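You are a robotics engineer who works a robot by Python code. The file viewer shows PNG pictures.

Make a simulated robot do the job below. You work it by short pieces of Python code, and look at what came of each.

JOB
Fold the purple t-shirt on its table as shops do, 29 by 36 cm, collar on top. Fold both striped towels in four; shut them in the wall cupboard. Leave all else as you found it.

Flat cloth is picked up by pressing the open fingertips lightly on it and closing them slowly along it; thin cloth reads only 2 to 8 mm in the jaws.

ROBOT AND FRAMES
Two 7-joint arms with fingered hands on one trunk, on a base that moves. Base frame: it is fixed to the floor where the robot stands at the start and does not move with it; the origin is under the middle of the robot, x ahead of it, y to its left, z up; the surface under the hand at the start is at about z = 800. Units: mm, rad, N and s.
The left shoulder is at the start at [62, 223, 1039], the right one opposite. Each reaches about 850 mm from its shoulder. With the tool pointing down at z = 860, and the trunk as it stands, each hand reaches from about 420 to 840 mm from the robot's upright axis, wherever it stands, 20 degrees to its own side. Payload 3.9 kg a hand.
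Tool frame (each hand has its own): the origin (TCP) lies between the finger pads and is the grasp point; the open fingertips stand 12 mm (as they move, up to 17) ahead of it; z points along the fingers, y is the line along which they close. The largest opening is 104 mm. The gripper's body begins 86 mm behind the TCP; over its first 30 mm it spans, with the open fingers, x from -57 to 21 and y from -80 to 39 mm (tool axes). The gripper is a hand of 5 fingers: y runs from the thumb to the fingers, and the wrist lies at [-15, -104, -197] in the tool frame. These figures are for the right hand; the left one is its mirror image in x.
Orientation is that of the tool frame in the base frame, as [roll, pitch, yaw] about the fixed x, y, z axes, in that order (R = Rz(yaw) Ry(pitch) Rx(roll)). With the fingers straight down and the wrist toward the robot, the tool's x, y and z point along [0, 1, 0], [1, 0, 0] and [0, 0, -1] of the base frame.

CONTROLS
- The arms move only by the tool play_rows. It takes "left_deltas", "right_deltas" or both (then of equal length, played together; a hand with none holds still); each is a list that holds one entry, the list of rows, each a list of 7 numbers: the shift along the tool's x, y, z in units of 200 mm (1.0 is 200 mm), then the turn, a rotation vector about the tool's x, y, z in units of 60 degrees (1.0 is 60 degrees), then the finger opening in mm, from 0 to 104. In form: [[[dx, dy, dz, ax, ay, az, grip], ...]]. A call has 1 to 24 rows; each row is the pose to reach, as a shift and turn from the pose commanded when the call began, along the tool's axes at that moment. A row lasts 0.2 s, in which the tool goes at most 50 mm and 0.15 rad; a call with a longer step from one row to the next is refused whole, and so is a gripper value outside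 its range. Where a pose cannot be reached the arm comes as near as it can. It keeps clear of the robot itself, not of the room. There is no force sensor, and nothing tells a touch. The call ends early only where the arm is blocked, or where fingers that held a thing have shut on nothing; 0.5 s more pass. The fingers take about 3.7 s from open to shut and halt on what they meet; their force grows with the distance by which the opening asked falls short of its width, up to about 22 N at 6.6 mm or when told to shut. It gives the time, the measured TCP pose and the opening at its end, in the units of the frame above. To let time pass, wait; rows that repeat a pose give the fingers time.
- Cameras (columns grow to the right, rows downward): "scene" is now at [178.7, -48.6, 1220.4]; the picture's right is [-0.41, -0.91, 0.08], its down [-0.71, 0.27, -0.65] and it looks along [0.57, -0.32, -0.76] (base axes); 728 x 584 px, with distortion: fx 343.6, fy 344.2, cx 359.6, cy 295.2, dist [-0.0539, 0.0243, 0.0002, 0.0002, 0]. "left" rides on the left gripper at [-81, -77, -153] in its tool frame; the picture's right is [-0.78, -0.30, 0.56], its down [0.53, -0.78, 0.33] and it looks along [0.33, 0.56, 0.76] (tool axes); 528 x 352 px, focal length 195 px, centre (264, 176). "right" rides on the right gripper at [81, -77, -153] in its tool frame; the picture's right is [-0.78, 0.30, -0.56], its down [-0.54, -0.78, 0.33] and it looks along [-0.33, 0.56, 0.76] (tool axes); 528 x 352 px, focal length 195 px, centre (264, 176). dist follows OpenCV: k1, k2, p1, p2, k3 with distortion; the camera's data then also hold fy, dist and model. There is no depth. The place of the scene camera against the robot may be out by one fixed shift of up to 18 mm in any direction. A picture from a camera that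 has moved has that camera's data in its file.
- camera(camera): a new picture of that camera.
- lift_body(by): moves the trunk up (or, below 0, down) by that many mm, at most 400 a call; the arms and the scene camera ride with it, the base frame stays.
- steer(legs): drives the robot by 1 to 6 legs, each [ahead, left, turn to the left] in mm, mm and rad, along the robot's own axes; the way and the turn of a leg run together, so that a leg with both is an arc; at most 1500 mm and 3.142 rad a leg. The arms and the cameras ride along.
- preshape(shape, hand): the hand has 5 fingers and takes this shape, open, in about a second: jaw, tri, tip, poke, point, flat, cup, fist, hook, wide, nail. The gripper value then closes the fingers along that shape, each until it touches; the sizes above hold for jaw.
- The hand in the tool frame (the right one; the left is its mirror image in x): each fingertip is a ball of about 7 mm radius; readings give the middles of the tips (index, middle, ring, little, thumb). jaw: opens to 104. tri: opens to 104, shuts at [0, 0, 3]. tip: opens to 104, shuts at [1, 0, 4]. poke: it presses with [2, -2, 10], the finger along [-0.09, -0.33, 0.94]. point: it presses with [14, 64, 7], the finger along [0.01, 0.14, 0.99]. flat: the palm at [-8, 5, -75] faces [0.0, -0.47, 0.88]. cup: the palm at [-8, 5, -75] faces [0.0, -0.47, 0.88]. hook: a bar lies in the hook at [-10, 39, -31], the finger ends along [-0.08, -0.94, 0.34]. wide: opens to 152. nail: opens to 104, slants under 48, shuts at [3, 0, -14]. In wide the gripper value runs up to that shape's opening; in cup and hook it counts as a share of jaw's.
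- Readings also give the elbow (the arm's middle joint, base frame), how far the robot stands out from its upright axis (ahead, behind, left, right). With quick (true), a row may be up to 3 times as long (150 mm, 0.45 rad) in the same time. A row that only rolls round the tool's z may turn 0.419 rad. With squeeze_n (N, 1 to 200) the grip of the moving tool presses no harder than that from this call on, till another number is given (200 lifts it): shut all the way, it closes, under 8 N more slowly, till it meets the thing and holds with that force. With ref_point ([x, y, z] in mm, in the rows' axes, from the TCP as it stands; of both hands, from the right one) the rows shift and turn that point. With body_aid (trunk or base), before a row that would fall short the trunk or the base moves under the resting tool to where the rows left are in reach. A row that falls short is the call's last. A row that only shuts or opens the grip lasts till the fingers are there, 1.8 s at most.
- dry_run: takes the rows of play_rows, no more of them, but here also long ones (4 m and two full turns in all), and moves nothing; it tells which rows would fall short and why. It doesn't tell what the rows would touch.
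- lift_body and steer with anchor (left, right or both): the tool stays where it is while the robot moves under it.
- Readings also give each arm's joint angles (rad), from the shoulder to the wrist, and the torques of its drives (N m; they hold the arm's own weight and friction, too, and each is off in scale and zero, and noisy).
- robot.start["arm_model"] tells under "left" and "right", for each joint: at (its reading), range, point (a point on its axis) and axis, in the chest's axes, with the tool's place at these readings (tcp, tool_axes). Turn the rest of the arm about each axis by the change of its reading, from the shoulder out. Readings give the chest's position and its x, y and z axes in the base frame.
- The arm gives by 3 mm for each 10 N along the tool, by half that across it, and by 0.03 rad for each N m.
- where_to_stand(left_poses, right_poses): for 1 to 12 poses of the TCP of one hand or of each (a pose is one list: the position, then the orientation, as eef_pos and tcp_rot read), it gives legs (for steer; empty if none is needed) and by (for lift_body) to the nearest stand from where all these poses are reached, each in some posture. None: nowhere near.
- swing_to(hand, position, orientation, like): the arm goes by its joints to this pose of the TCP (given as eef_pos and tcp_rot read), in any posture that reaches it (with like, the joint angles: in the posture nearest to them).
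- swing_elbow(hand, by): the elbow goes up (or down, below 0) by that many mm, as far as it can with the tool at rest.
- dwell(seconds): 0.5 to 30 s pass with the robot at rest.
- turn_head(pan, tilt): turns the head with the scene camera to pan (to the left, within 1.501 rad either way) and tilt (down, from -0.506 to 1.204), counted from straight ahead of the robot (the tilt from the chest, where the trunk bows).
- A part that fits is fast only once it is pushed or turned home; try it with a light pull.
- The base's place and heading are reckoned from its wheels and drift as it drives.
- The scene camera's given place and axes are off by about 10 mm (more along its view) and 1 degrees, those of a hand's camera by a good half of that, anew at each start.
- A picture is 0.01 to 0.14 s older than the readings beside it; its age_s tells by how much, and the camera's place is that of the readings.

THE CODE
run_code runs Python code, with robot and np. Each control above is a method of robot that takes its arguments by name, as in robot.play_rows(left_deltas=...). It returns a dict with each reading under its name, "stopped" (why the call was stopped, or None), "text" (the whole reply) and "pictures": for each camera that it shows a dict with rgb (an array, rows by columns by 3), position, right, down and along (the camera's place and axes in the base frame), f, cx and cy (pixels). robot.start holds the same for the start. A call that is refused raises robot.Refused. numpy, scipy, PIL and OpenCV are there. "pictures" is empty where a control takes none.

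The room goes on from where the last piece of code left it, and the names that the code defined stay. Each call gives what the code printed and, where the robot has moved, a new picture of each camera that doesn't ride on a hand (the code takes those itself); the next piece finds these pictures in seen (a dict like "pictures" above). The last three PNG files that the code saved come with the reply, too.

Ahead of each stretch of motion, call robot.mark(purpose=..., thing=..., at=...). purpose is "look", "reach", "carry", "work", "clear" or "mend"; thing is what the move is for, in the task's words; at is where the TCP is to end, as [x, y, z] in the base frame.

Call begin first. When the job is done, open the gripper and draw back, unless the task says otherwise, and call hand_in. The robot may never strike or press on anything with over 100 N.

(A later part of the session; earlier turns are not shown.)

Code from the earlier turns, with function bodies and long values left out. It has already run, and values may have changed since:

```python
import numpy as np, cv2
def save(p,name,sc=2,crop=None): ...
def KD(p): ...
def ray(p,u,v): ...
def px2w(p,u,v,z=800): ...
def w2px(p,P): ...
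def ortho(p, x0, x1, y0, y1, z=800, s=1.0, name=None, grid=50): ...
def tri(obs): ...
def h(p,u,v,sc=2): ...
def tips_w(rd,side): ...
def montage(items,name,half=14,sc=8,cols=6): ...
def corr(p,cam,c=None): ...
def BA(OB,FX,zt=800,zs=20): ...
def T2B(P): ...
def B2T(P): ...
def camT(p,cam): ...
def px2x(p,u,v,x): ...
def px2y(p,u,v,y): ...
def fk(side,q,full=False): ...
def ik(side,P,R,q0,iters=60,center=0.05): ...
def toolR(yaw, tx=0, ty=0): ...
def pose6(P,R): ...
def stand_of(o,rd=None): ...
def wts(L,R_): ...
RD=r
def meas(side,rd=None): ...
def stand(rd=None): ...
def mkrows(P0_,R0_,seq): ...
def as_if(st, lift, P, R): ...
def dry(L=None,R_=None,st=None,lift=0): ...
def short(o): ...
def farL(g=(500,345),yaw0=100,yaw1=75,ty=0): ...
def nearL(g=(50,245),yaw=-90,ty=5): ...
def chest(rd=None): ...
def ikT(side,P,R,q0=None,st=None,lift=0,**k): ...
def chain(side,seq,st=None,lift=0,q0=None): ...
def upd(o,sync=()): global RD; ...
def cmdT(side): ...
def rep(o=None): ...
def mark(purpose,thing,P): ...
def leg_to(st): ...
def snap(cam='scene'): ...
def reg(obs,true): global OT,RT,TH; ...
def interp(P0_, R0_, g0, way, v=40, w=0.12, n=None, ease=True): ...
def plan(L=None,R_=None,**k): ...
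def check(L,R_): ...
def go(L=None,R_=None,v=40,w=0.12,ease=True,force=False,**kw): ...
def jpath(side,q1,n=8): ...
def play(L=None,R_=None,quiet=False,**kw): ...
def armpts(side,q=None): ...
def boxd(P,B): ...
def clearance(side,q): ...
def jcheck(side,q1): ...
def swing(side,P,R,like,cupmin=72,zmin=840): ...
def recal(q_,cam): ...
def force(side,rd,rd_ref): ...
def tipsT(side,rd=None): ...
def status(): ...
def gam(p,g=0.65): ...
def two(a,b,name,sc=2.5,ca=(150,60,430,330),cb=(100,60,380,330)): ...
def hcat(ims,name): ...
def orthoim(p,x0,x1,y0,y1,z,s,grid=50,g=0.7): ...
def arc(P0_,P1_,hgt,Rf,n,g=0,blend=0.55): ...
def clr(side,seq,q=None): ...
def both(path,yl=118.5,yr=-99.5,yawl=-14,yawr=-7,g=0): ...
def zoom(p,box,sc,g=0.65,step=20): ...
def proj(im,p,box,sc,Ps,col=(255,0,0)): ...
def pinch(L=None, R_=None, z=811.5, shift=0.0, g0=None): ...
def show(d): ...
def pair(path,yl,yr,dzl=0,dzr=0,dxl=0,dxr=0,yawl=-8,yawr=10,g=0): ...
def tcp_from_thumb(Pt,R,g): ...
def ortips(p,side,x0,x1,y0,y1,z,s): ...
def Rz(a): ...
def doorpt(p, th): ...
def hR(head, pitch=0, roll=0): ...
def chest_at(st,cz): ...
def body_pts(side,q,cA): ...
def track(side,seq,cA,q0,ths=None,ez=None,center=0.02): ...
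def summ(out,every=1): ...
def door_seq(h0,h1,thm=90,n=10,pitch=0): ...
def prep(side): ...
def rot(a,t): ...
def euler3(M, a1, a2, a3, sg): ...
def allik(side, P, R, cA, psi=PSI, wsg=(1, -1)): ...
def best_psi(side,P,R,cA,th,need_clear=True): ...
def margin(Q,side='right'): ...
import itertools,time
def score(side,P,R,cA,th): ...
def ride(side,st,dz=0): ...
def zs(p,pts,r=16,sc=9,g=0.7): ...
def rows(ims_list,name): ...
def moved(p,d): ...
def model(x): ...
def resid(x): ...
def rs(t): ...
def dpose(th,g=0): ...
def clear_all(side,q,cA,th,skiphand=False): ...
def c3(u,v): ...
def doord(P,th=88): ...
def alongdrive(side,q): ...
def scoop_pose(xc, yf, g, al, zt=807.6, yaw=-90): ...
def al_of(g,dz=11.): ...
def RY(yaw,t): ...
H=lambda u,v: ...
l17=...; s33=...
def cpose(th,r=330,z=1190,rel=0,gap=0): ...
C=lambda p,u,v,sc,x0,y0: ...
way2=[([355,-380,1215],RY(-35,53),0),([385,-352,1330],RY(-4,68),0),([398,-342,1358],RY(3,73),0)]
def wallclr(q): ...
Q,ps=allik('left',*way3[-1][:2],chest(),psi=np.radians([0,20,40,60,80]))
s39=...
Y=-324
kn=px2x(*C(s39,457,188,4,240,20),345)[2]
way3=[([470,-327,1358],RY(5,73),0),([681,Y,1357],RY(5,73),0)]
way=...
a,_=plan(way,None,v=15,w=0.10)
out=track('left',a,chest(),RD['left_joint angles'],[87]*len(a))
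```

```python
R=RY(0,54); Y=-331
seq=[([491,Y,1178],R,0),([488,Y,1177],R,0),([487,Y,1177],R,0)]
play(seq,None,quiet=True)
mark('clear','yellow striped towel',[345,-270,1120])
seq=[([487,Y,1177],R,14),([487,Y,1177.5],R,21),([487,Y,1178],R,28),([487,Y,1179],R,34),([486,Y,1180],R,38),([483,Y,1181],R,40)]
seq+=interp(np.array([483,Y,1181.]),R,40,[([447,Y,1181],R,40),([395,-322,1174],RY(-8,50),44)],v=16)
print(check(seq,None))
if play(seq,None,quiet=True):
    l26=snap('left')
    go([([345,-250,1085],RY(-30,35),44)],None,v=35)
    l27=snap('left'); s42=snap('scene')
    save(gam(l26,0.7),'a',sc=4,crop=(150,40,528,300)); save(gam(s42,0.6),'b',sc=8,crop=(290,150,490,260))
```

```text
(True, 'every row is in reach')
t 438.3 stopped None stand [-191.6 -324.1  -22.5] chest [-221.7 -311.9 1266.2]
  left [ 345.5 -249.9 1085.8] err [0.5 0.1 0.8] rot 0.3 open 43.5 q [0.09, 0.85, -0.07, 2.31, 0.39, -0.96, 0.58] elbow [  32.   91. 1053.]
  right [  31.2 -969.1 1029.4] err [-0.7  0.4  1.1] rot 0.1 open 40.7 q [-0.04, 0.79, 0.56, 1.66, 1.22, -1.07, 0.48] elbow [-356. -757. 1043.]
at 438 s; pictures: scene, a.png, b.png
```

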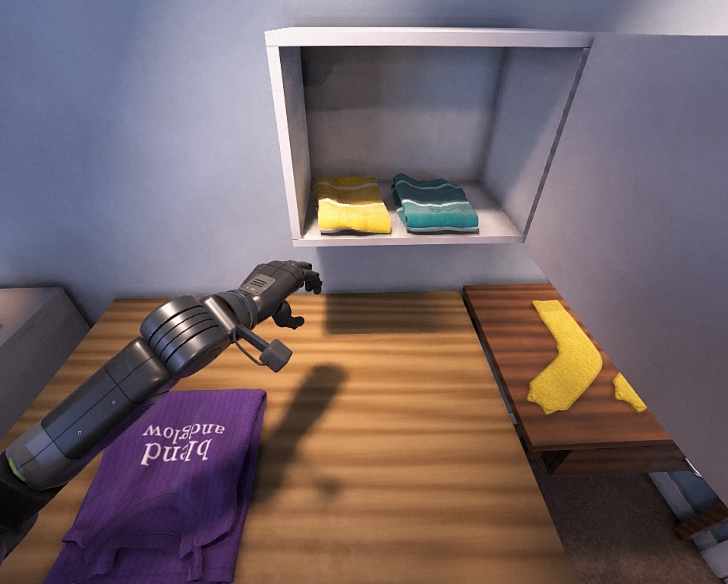

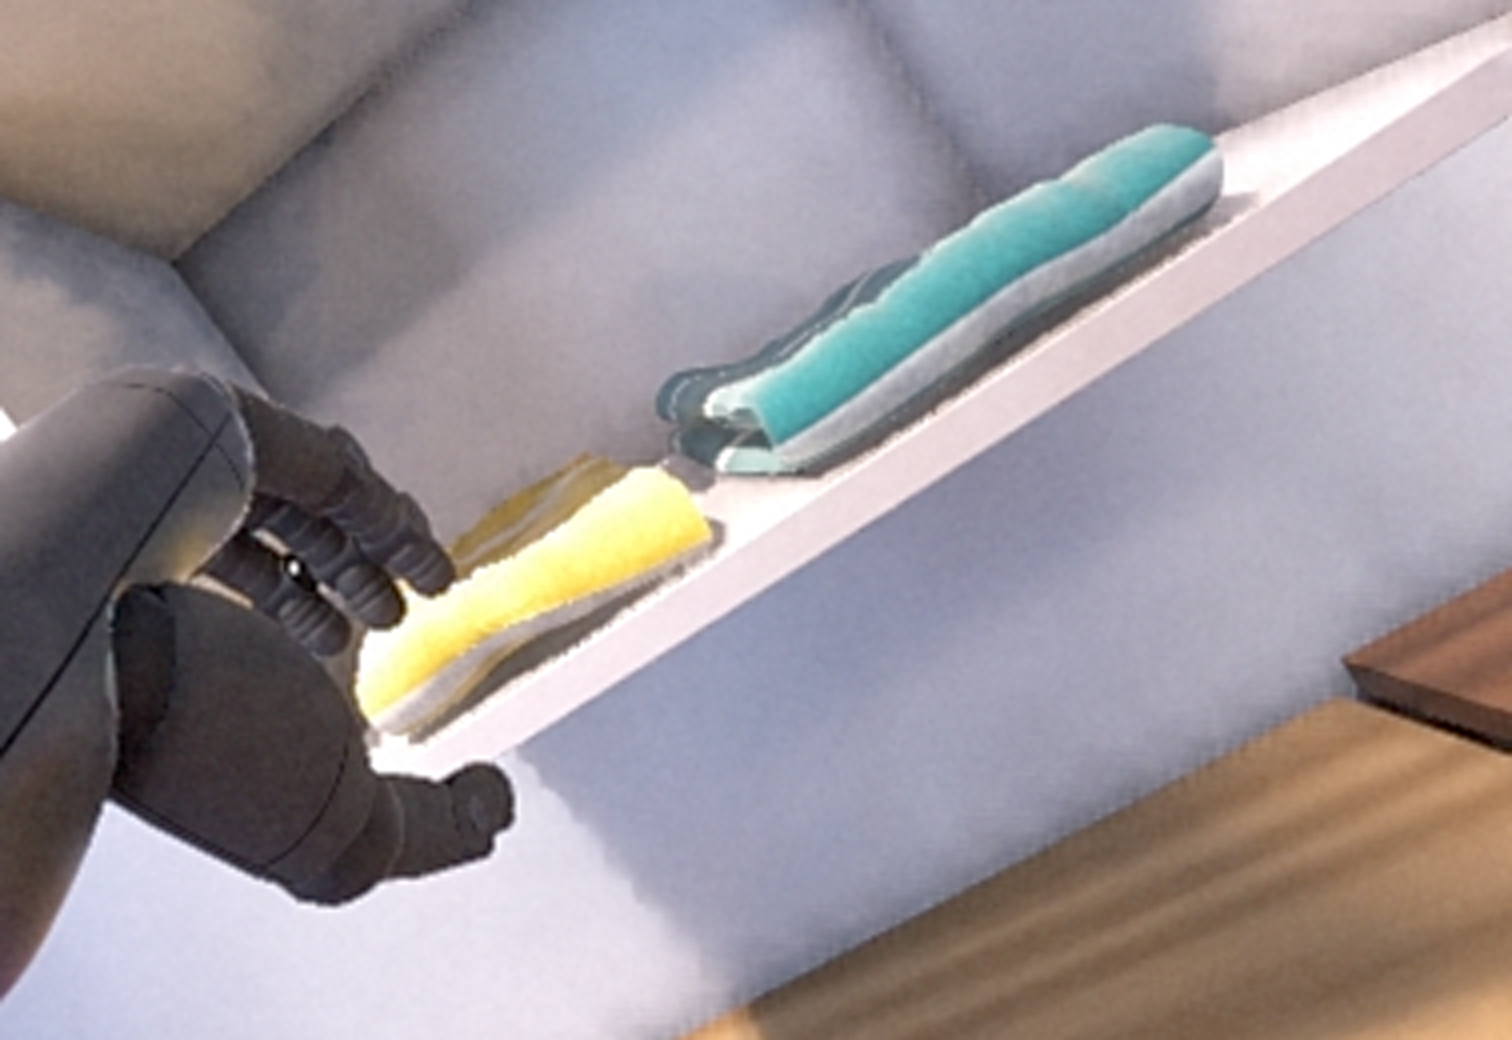

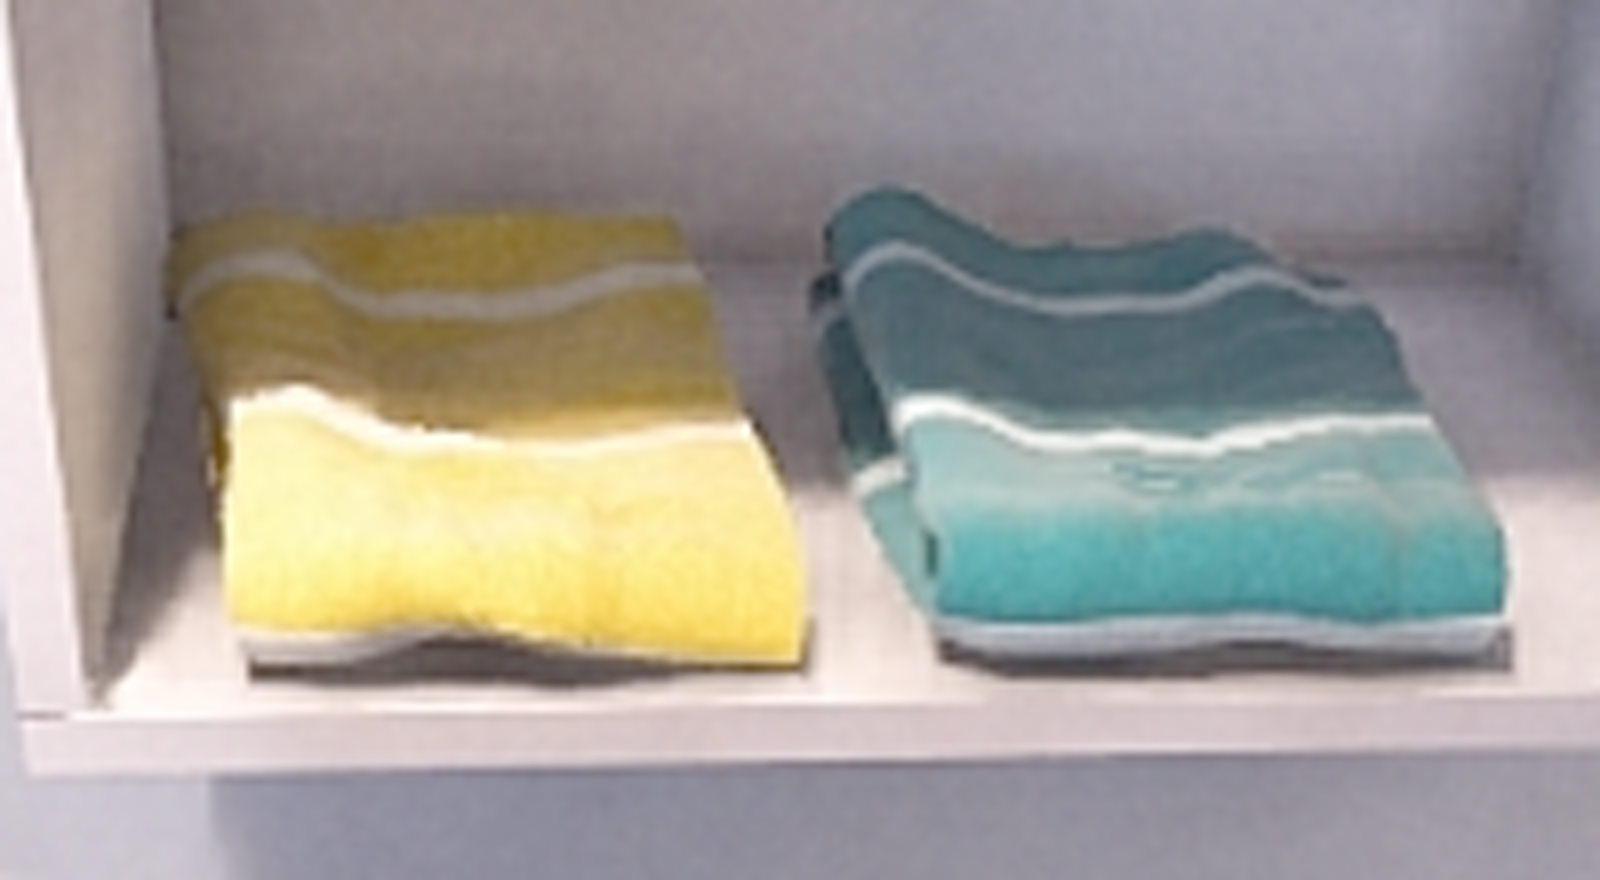

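```python
for nm,a,b in [('Y nose R',(709,540),(803,660)),('Y nose L',(372,722),(235,632)),('Y tail R',(585,455),(678,217)),('T nose L',(778,447),(938,618)),('T nose R',(1217,148),(1503,615)),('T ridge tail',(668,378),(885,188)),('T bottom tail',(675,432),(815,278))]:
    X,res=tri([C(l26,*a,4,150,40),C(s42,*b,8,290,150)]); print(nm,X.round(),np.round(res,1))
print('front edge',[px2w(*C(s42,u,v,8,290,150),1150.5).round().tolist() for u,v in [(300,712),(800,705),(1500,694)]])
for z in (1158,1164,1170): print(z,'noses',[px2w(*C(s42,u,v,8,290,150),z).round().tolist() for u,v in [(260,660),(790,665),(1000,650),(1470,648)]])
im=orthoim(s42,430,730,-660,-215,1172,3,grid=20,g=0.7); save(np.array(im),'a',sc=1)
```

```text
Y nose R [ 470. -400. 1150.] [0.2 0.2]
Y nose L [ 470. -270. 1162.] [1. 1.]
Y tail R [ 659. -384. 1184.] [0.2 0.2]
T nose L [ 463. -431. 1164.] [1.4 1.4]
T nose R [ 452. -557. 1168.] [1.2 1.2]
T ridge tail [ 658. -443. 1191.] [1.1 1.1]
T bottom tail [ 662. -428. 1164.] [3.5 3.5]
front edge [[452.0, -284.0, 1150.0], [450.0, -397.0, 1150.0], [448.0, -558.0, 1150.0]]
1158 noses [[463.0, -275.0, 1158.0], [455.0, -395.0, 1158.0], [459.0, -444.0, 1158.0], [456.0, -552.0, 1158.0]]
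1164 noses [[452.0, -276.0, 1164.0], [444.0, -394.0, 1164.0], [449.0, -441.0, 1164.0], [446.0, -547.0, 1164.0]]
1170 noses [[441.0, -277.0, 1170.0], [434.0, -392.0, 1170.0], [438.0, -439.0, 1170.0], [435.0, -543.0, 1170.0]]
at 438 s; pictures: a.png
```

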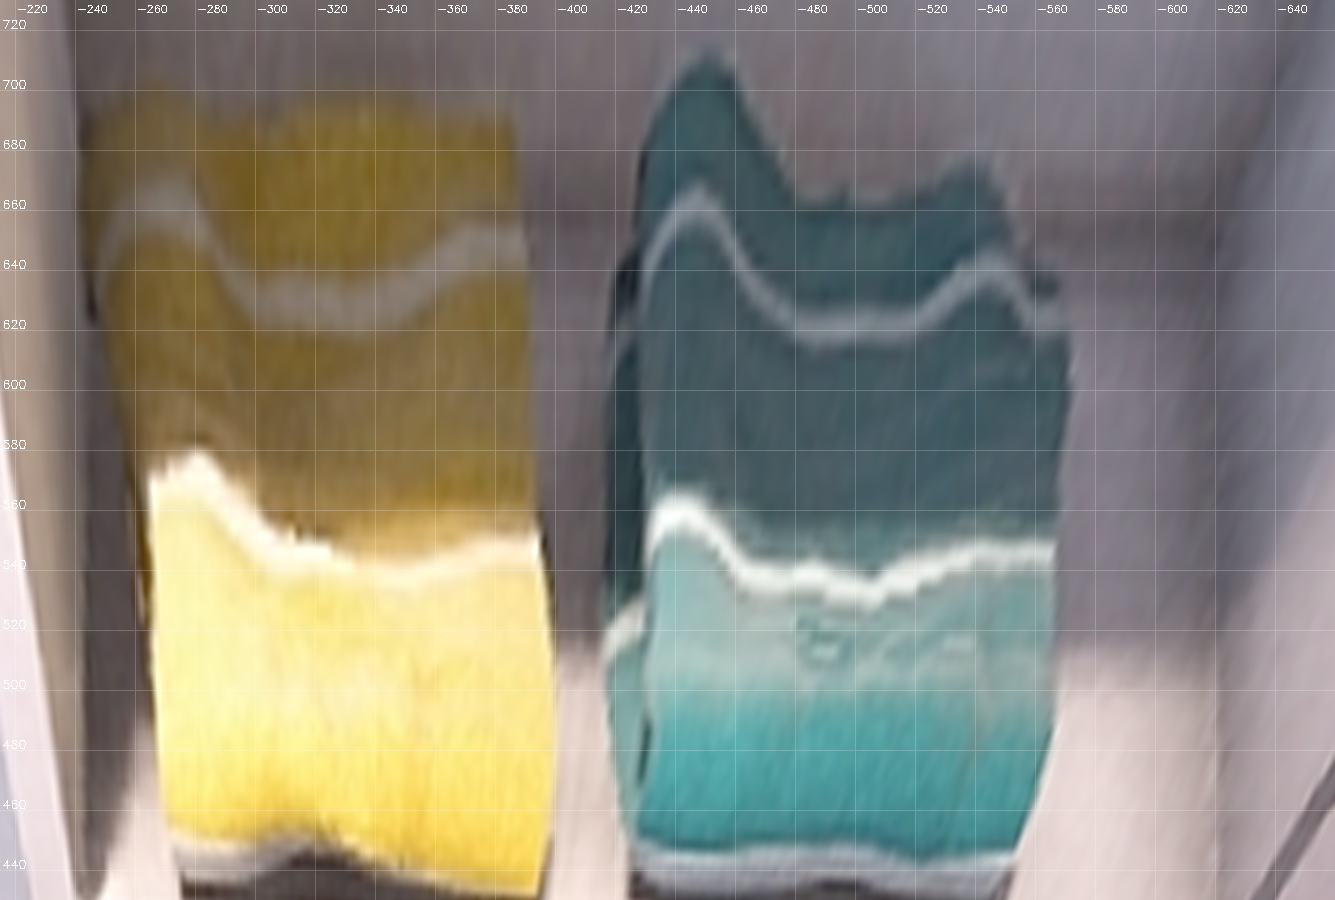

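```python
def plane_of(p1,a,b):
    n=np.cross(ray(*a),ray(*b)); n/=np.linalg.norm(n); return n,n@p1['position']
def line_at(pl1,pl2,y):
    A=np.array([pl1[0],pl2[0],[0,1,0]]); return np.linalg.solve(A,[pl1[1],pl2[1],y])
pA=plane_of(l26,C(l26,520,697,4,150,40),C(l26,1500,57,4,150,40)); pB=plane_of(s42,C(s42,300,712,8,290,150),C(s42,1500,694,8,290,150))
print([line_at(pA,pB,y).round(1).tolist() for y in (-300,-430,-557)])
# upper edge of the white nose stripe, as a curve: triangulate its ends from three views
print('T R',tri([C(l26,1217,148,4,150,40),C(s42,1503,615,8,290,150),C(l17,778,398,4,130,60),C(s33,833,560,6,330,110)]))
print('T R (l17,s33)',tri([C(l17,778,398,4,130,60),C(s33,833,560,6,330,110)]),'T R (l17,l26)',tri([C(l17,778,398,4,130,60),C(l26,1217,148,4,150,40)]))
pA=plane_of(l17,C(l17,470,680,4,130,60),C(l17,1070,268,4,130,60)); pB=plane_of(s33,C(s33,100,660,6,330,110),C(s33,1140,620,6,330,110))
print([line_at(pA,pB,y).round(1).tolist() for y in (-430,-557)])
hcat([zoom(l26,(400,55,480,125),9,g=0.7,step=10),zoom(s42,(440,195,500,250),11,g=0.7,step=10)],'a'); save(gam(l27,0.7),'b',sc=2.5)
```

```text
[[465.3, -300.0, 1142.6], [461.6, -430.0, 1143.7], [457.9, -557.0, 1144.7]]
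T R (array([ 457.1, -559.7, 1165.9]), [1.8202916208300806, 1.570987419749209, 1.6210621634797742, 1.8579443746774484])
T R (l17,s33) (array([ 464.3, -561.5, 1163.8]), [1.0287768514906814, 1.0287768514904263]) T R (l17,l26) (array([ 456.1, -561.2, 1165.9]), [0.07384471572659819, 0.07384471572624317])
[[460.0, -430.0, 1145.2], [456.3, -557.0, 1147.4]]
at 438 s; pictures: a.png, b.png
```

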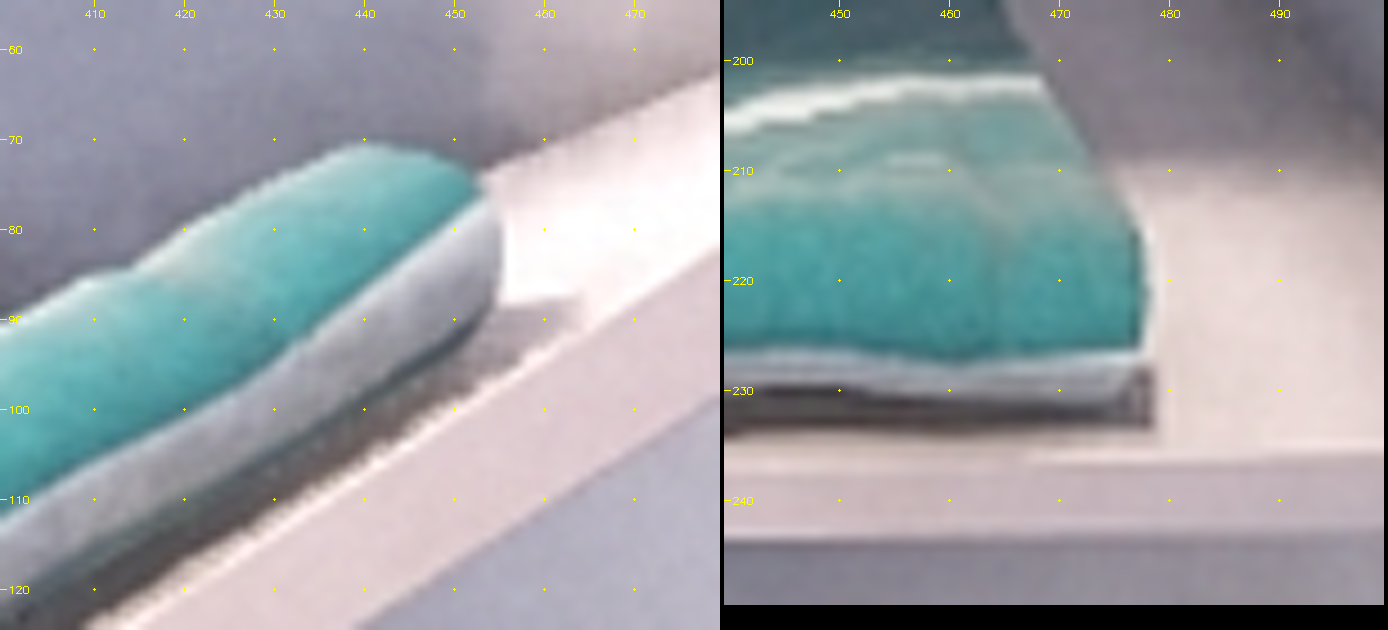

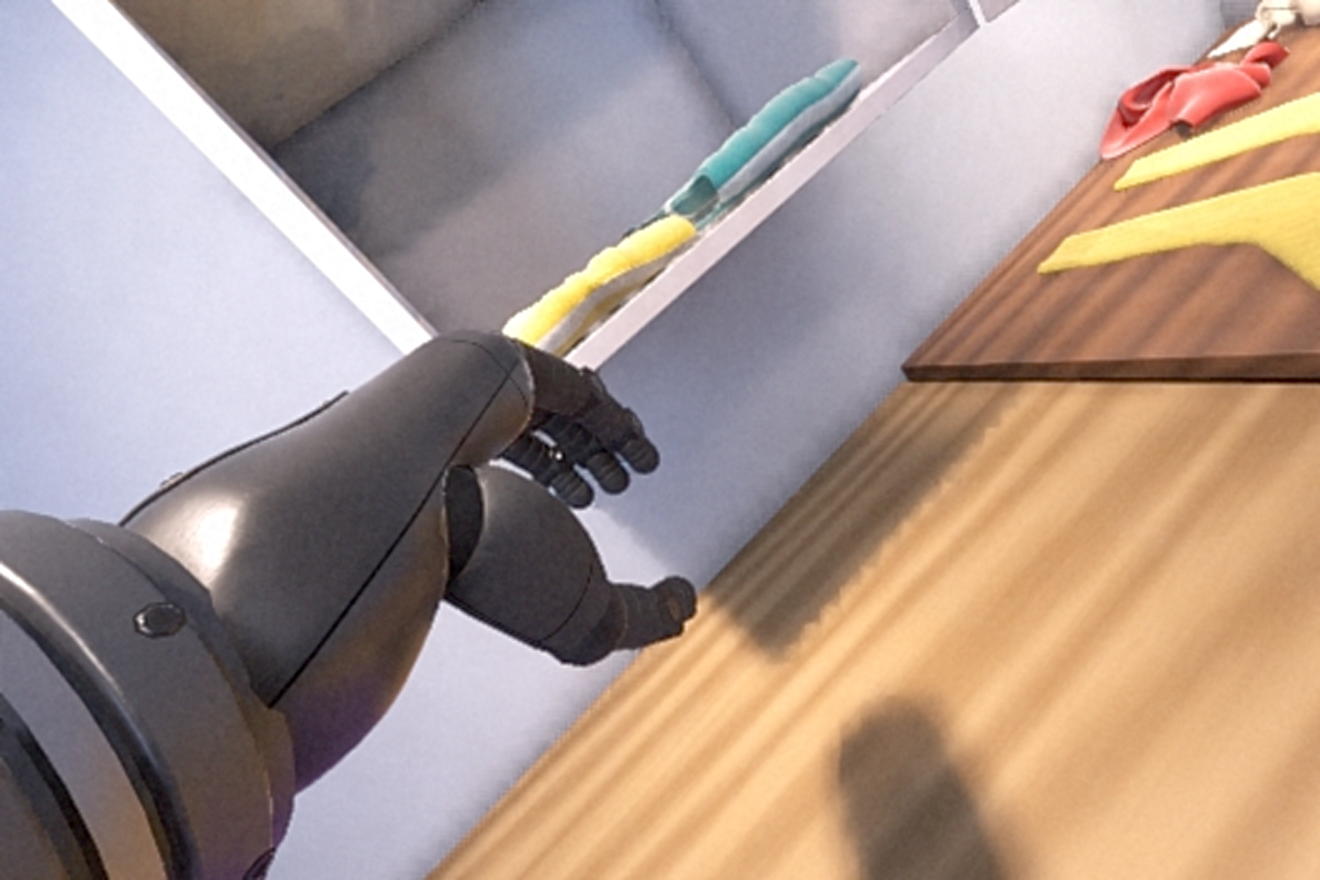

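```python
print(meas('right')[1].round(2)); XF=433.5; HG=np.array([433.5,-657.])
def cpose(th,r,z,head,pitch,roll,gap=0):
    R=hR(head,pitch,roll); n=Rz(th)@np.array([1.,0,0])
    tips=np.array([[6,7,4],[-11,7,4],[-27,8,0],[-42,10,-12],[0,-8,3.]])@R.T
    return doorpt([XF-gap,HG[1]+r,z],th)-n*((tips@n).max()+7),R
best=[]
P0_,R0_=cmdT('right'); cA=chest()
for r_,z,(h0,h1),pitch,roll in itertools.product([270,320],[1180,1230],[(70,20),(85,25),(60,10)],[-10,15],[0,-30,30,-60]):
    S=[(*cpose(th,r_,z,h1+(h0-h1)*th/88,pitch,roll),0) for th in np.linspace(88,0,7)]
    ap=interp(P0_,R0_,0,[S[0]],n=5)
    out=track('right',ap+S,cA,RD['right_joint angles'],[88]*5+list(np.linspace(88,0,7)))
    m=min(o['marg'] for o in out); e=max(o['err'] for o in out); q2=max(o['q'][1] for o in out); q6=max(o['q'][5] for o in out)
    dq=np.abs(np.diff([o['q'] for o in out],axis=0)).sum()
    best.append((round(m-e/50,2),r_,z,h0,h1,pitch,roll,round(q2,2),round(q6,2),round(dq,1),round(min(o['door'] for o in out))))
best.sort(reverse=True)
for b_ in best[:16]: print(b_)
```

```text
[[ 0.6  0.6  0.6]
 [ 0.4 -0.8  0.3]
 [ 0.7  0.1 -0.7]]
(np.float64(0.15), 270, 1230, 85, 25, 15, 0, np.float64(0.85), np.float64(-1.0), np.float64(10.2), 27)
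(np.float64(0.14), 270, 1230, 85, 25, 15, 30, np.float64(0.98), np.float64(-1.19), np.float64(10.5), 32)
(np.float64(0.12), 270, 1180, 85, 25, 15, 30, np.float64(0.93), np.float64(-1.17), np.float64(10.3), 32)
(np.float64(0.12), 270, 1180, 85, 25, 15, 0, np.float64(0.82), np.float64(-0.96), np.float64(10.0), 27)
(np.float64(0.11), 270, 1230, 70, 20, 15, 0, np.float64(0.81), np.float64(-1.02), np.float64(9.7), 30)
(np.float64(0.1), 270, 1230, 85, 25, 15, -30, np.float64(0.78), np.float64(-0.8), np.float64(10.7), 22)
(np.float64(0.1), 270, 1230, 70, 20, 15, -30, np.float64(0.77), np.float64(-0.85), np.float64(9.9), 25)
(np.float64(0.09), 270, 1180, 70, 20, 15, 0, np.float64(0.79), np.float64(-0.98), np.float64(9.5), 30)
(np.float64(0.08), 270, 1230, 70, 20, 15, 30, np.float64(0.95), np.float64(-1.17), np.float64(10.2), 33)
(np.float64(0.08), 270, 1180, 70, 20, 15, -30, np.float64(0.75), np.float64(-0.68), np.float64(10.4), 25)
(np.float64(0.07), 320, 1230, 85, 25, 15, -30, np.float64(0.78), np.float64(-0.85), np.float64(11.4), 22)
(np.float64(0.07), 270, 1230, 60, 10, 15, -30, np.float64(0.75), np.float64(-0.84), np.float64(10.0), 30)
(np.float64(0.06), 320, 1230, 85, 25, 15, 0, np.float64(0.86), np.float64(-1.02), np.float64(11.1), 27)
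(np.float64(0.06), 270, 1180, 85, 25, 15, -30, np.float64(0.77), np.float64(-0.63), np.float64(11.2), 22)
(np.float64(0.06), 270, 1180, 85, 25, -10, -30, np.float64(0.74), np.float64(0.51), np.float64(9.3), 24)
(np.float64(0.06), 270, 1180, 70, 20, 15, 30, np.float64(0.89), np.float64(-1.16), np.float64(9.9), 33)
at 438 s; pictures: none, as the robot has not moved
```

```python
RC,ZC=265,1215
def cp(th,gap=0,g=8): return (*cpose(th,RC,ZC,25+(85-25)*th/88,15,10,gap),g)
Ppre,Rpre,_=cp(88,55)
Lway=[([270,-90,1020],toolR(-40,0,-12),44),([190,40,990],toolR(-40),44)]
a,b=plan(Lway,[(Ppre,Rpre,8)],v=40,w=0.13); print(len(a),check(a,b),Ppre.round())
S=[cp(th) for th in np.linspace(88,0,12)]
out=track('right',b+S,chest(),RD['right_joint angles'],[88]*len(b)+list(np.linspace(88,0,12))); summ(out,2)
summ(track('left',a,chest(),RD['left_joint angles'],[0]*len(a)),3)
print(check(None,b[::2]+[b[-1]]+S))
```

```text
11 (True, 'every row is in reach') [ 166. -714. 1215.]
[-0.01, 0.82, 0.53, 1.66, 1.28, -1.1, 0.49] err 0 e [-352.0, -763.0, 1050.0] door 210 cup 524 tab 366
[0.06, 0.87, 0.44, 1.68, 1.41, -1.18, 0.54] err 0 e [-341.0, -780.0, 1065.0] door 210 cup 478 tab 361
[0.21, 0.92, 0.29, 1.67, 1.58, -1.24, 0.6] err 0 e [-318.0, -798.0, 1082.0] door 210 cup 422 tab 352
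[0.42, 0.91, 0.09, 1.64, 1.72, -1.3, 0.65] err 0 e [-279.0, -810.0, 1095.0] door 175 cup 362 tab 350
[0.61, 0.85, -0.06, 1.59, 1.82, -1.36, 0.69] err 0 e [-235.0, -812.0, 1101.0] door 129 cup 310 tab 331
[0.75, 0.77, -0.16, 1.54, 1.88, -1.39, 0.71] err 0 e [-196.0, -807.0, 1107.0] door 90 cup 268 tab 311
[0.65, 0.77, -0.22, 1.9, 1.69, -1.14, 1.04] err 0 e [-211.0, -800.0, 1088.0] door 35 cup 247 tab 303
[0.68, 0.73, -0.4, 2.16, 1.21, -1.0, 1.54] err 0 e [-194.0, -792.0, 1084.0] door 35 cup 239 tab 287
[0.75, 0.47, -0.58, 2.23, 0.67, -1.18, 1.92] err 0 e [-126.0, -743.0, 1062.0] door 34 cup 219 tab 218
[0.8, 0.17, -0.72, 2.11, 0.24, -1.35, 2.05] err 0 e [-63.0, -664.0, 1051.0] door 33 cup 177 tab 170
[0.85, -0.07, -0.8, 1.84, -0.07, -1.39, 2.16] err 0 e [-21.0, -594.0, 1063.0] door 31 cup 123 tab 174
[0.98, -0.25, -0.84, 1.45, -0.27, -1.35, 2.33] err 0 e [13.0, -546.0, 1103.0] door 29 cup 66 tab 213
[0.02, 0.94, -0.02, 2.32, 0.47, -0.94, 0.57] err 0 e [24.0, 115.0, 1073.0] door 69 cup 87 tab 183
[-0.44, 1.12, 0.4, 2.34, 0.8, -0.88, 0.38] err 0 e [-23.0, 172.0, 1136.0] door 119 cup 135 tab 232
[-0.62, 0.86, 0.77, 2.29, 1.16, -1.18, -0.17] err 0 e [-99.0, 158.0, 1091.0] door 207 cup 220 tab 203
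[-0.63, 0.66, 1.01, 2.2, 1.33, -1.44, -0.47] err 0 e [-145.0, 131.0, 1059.0] door 292 cup 304 tab 184
(True, 'every row is in reach')
at 438 s; pictures: scene
```

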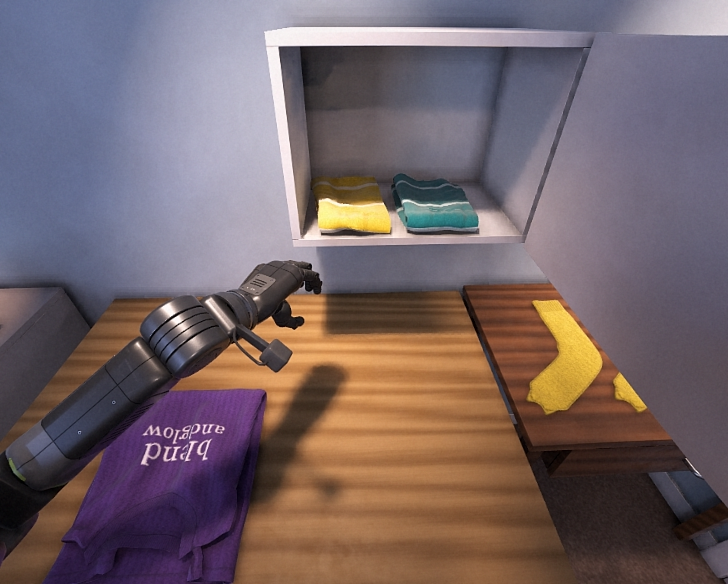

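```python
mark('reach','wall cupboard door',cp(88)[0])
if go([([290,-50,1000],toolR(-40,0,-10),44)],[(Ppre,Rpre,8)],v=40,w=0.13):
    rdC=RD; r11=snap('right'); s43=snap('scene')
    im=gam(r11,0.8).copy()
    for th,c in ((88,(255,0,0)),(85,(0,160,0))):
        for P in [[XF,-657,1131],[XF,-657,1455],[XF,-560,1131],[XF,-460,1131],[XF,-360,1131],[XF,-460,1455],[XF,-261,1163],[XF,-261,1295]]:
            u,v=w2px(r11,doorpt(P,th))[0]; cv2.circle(im,(int(round(u)),int(round(v))),1,c,-1)
    save(im,'a',sc=2.8)
    print([round(clear_all('left',RD['left_joint angles'],chest(),t)[0]['door']) for t in range(0,90,10)])
```

```text
t 441.6 stopped None stand [-191.6 -324.1  -22.5] chest [-221.  -310.8 1266.2]
  left [ 290.5  -50.2 1000.1] err [ 0.5 -0.2  0.1] rot 0.3 open 43.5 q [-0.76, 1.06, 0.75, 2.16, 1.2, -0.91, -0.12] elbow [ -72.  184. 1149.]
  right [ 165.  -713.3 1215.8] err [-1.3  1.1  0.8] rot 0.4 open 6.4 q [0.73, 0.68, -0.03, 1.56, 1.77, -1.5, 0.76] elbow [-177. -792. 1089.]
[192, 163, 167, 194, 223, 248, 272, 321, 386]
at 442 s; pictures: scene, a.png
```

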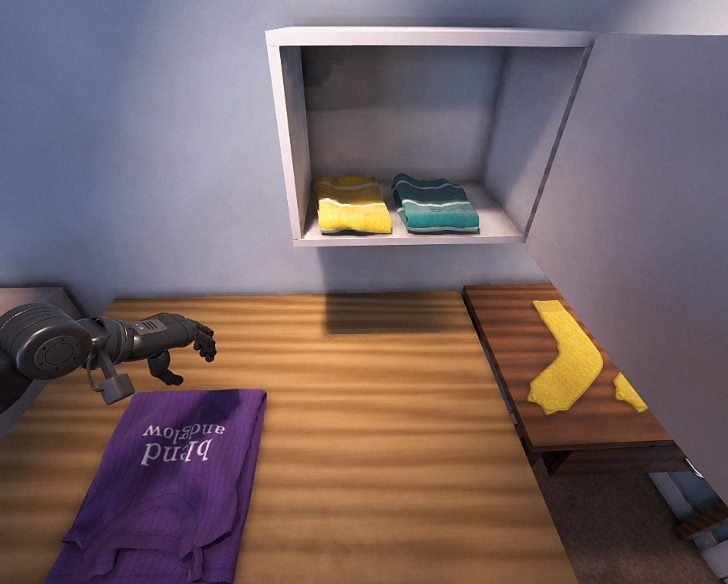

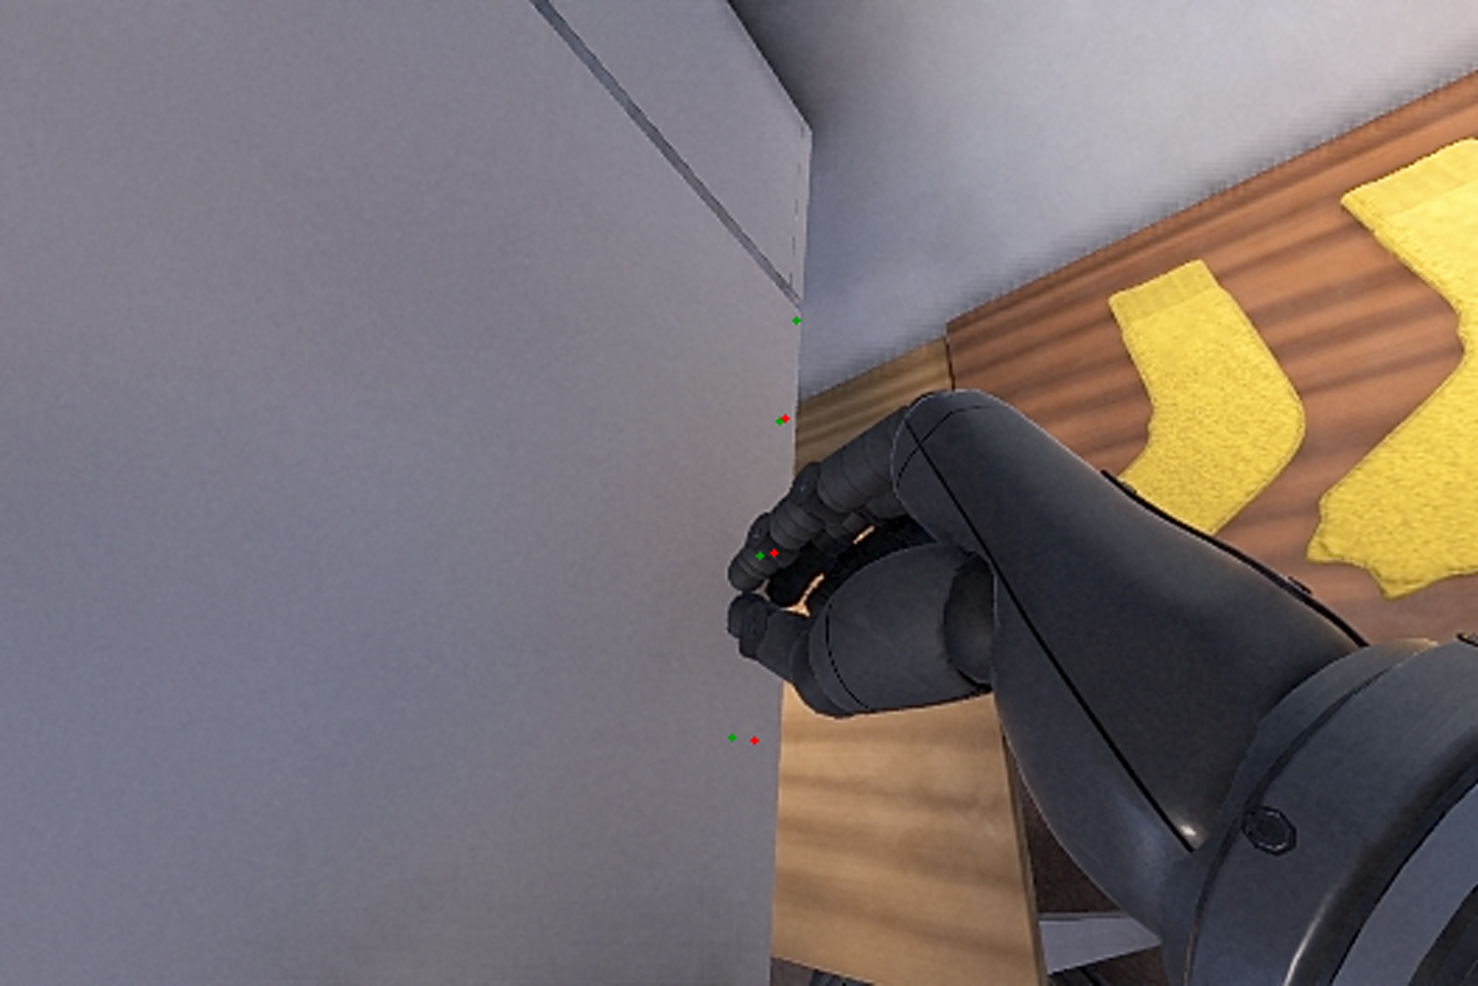

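```python
mark('work','wall cupboard door',cp(0)[0])
seq=[cp(88,gap) for gap in (48,36,25,16,9,3)]+[cp(t) for t in (87,85,82.5,79.5,76,72,68,64,60,56,52,48,44,40,36,32,28,24,20.5,17,14,11,8.5,6.5,5,4,3.3,3)]
print(len(seq),check(None,seq))
if play(None,seq):
    rdD=RD; r12=snap('right'); s44=snap('scene'); l28=snap('left'); print(tipsT('right').round(1))
    save(gam(s44,0.8),'a',sc=3.5,crop=(220,0,640,320)); save(gam(l28,0.8),'b',sc=2.5)
```

```text
34 (True, 'every row is in reach')
t 449.4 stopped None stand [-191.6 -324.1  -22.5] chest [-220.2 -308.5 1265.9]
  left [ 290.9  -49.8 1000.4] err [0.9 0.2 0.4] rot 0.3 open 43.5 q [-0.78, 1.07, 0.76, 2.17, 1.19, -0.9, -0.11] elbow [ -70.  186. 1153.]
  right [ 402.6 -391.3 1214.8] err [-2.2  1.9 -0.2] rot 0.3 open 7.4 q [1.18, -0.06, -1.12, 1.55, -0.0, -1.41, 2.59] elbow [  26. -615. 1152.]
[[ 411.5 -399.5 1218.1]
 [ 407.2 -398.8 1201.9]
 [ 399.4 -400.1 1187.5]
 [ 384.6 -407.8 1175.5]
 [ 400.1 -378.9 1215.9]]
at 449 s; pictures: scene, a.png, b.png
```

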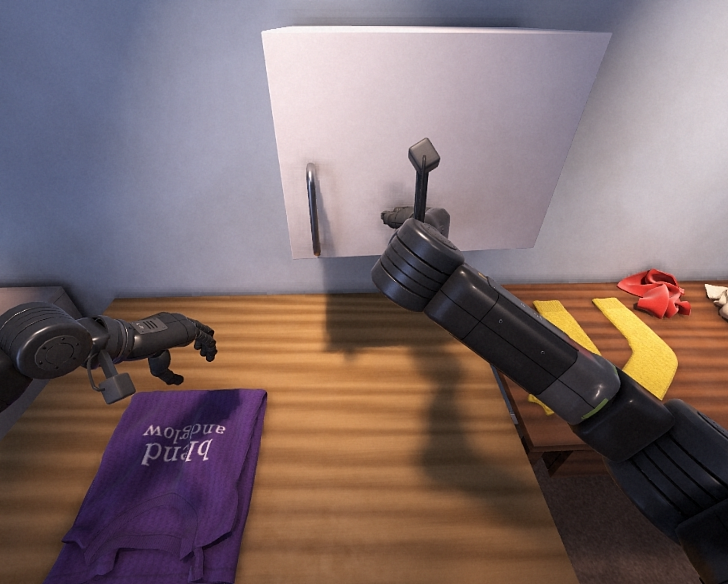

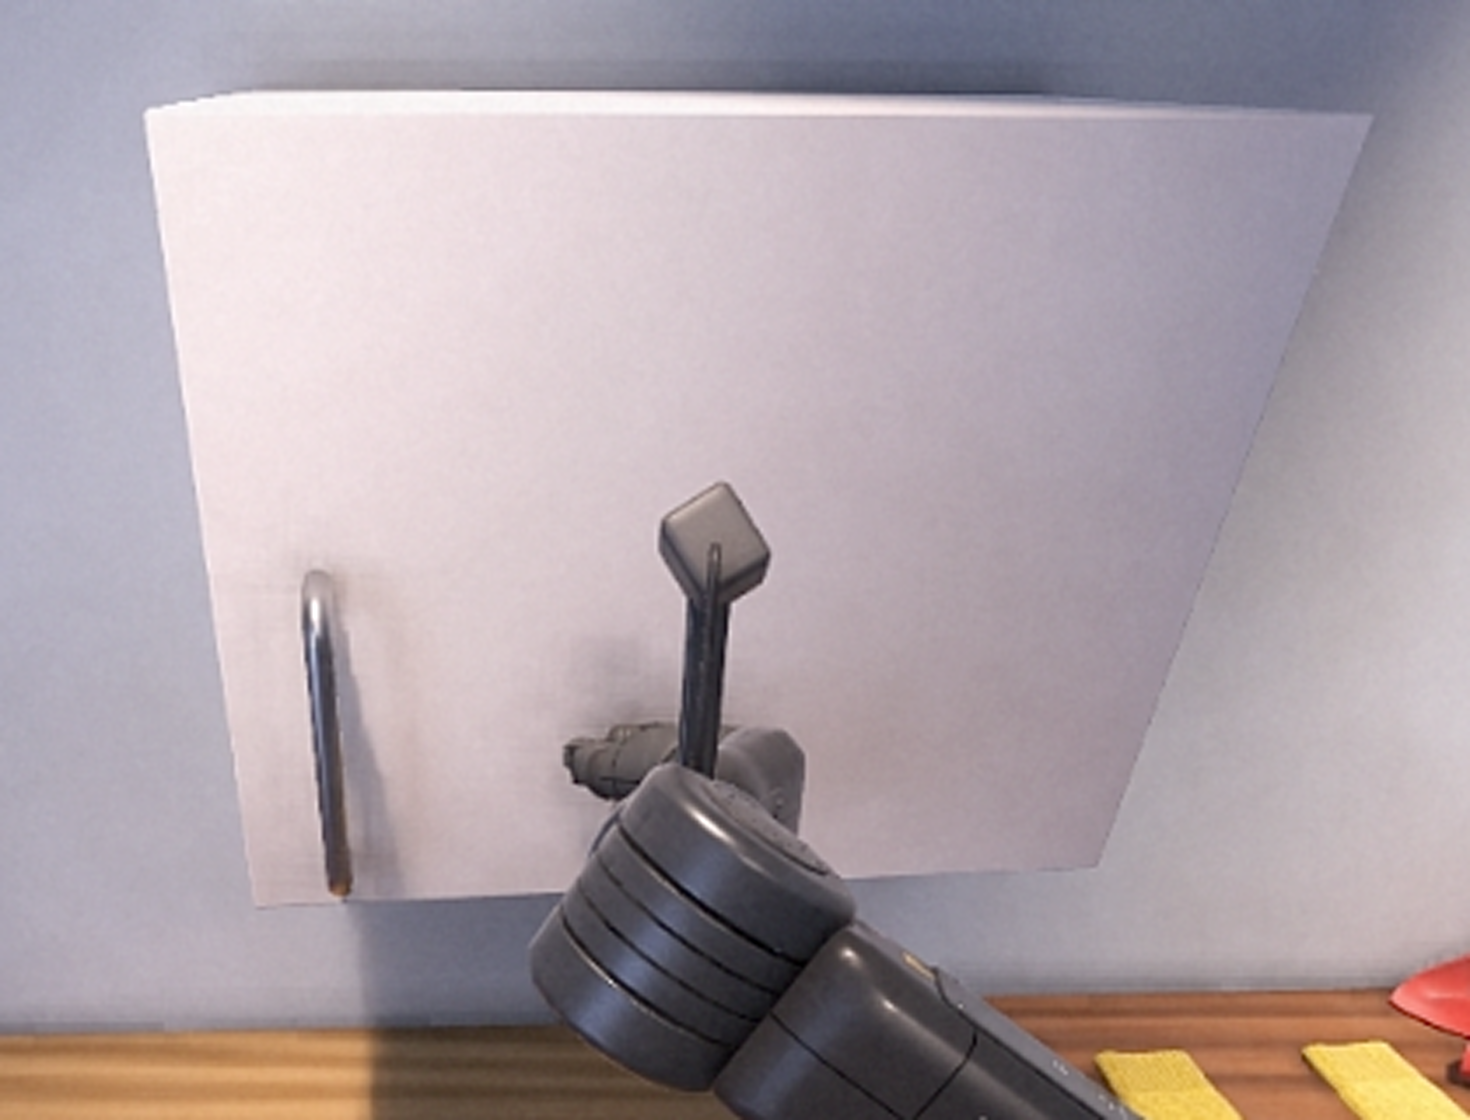

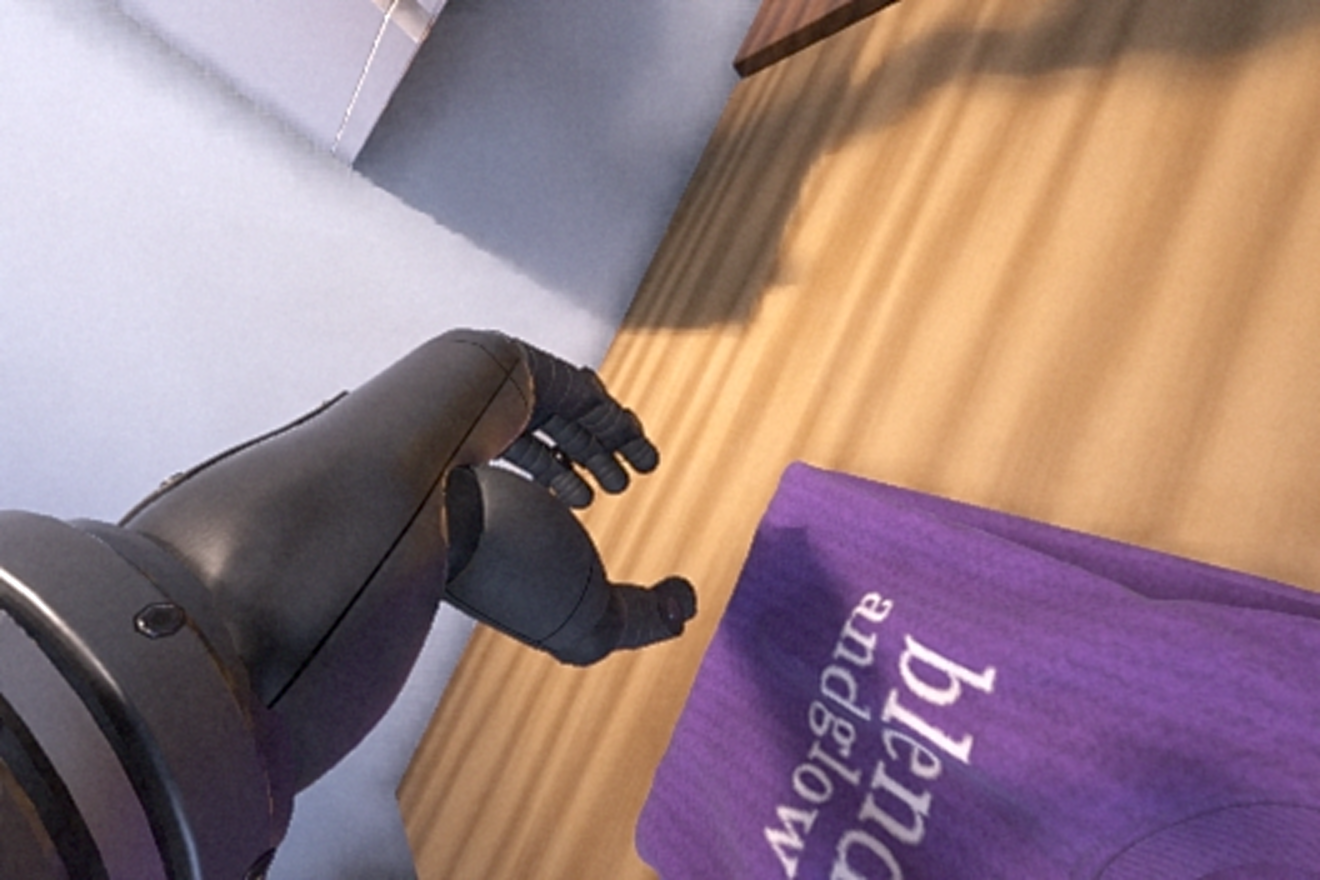

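```python
print('LL',px2w(*C(s44,254,906,3.5,220,0),1132).round(1),'LR',px2w(*C(s44,1098,865,3.5,220,0),1132).round(1))
seq=[cp(2.3),cp(1.5),cp(0.8),cp(0.2),cp(0,-1.5),cp(0,-3),cp(0,-3)]
play(None,seq); print(force('right',RD,rdD).round(1),tipsT('right')[0].round(1))
s45=snap('scene'); l29=snap('left')
hcat([zoom(l28,(120,0,200,80),7,g=0.9),zoom(l29,(120,0,200,80),7,g=0.9)],'a')
hcat([zoom(s44,(275,225,335,275),9,g=0.9,step=10),zoom(s45,(275,225,335,275),9,g=0.9,step=10),zoom(s45,(505,225,555,275),9,g=0.9,step=10)],'b')
```

```text
LL [ 417.8 -220.3 1132. ] LR [ 438.8 -662.5 1132. ]
t 451.0 stopped None stand [-191.6 -324.1  -22.5] chest [-220.6 -308.9 1265.4]
  left [ 290.7  -50.  1000.5] err [ 0.7 -0.   0.5] rot 0.3 open 43.5 q [-0.78, 1.07, 0.76, 2.17, 1.2, -0.91, -0.11] elbow [ -70.  186. 1152.]
  right [ 418.7 -391.1 1214.8] err [-2.8  0.9 -0.2] rot 0.4 open 8.3 q [1.33, -0.06, -1.27, 1.46, 0.1, -1.4, 2.76] elbow [  38. -620. 1194.]
[-7.3 -1.2 -2. ] [ 427.3 -399.7 1218.1]
at 451 s; pictures: scene, a.png, b.png
```

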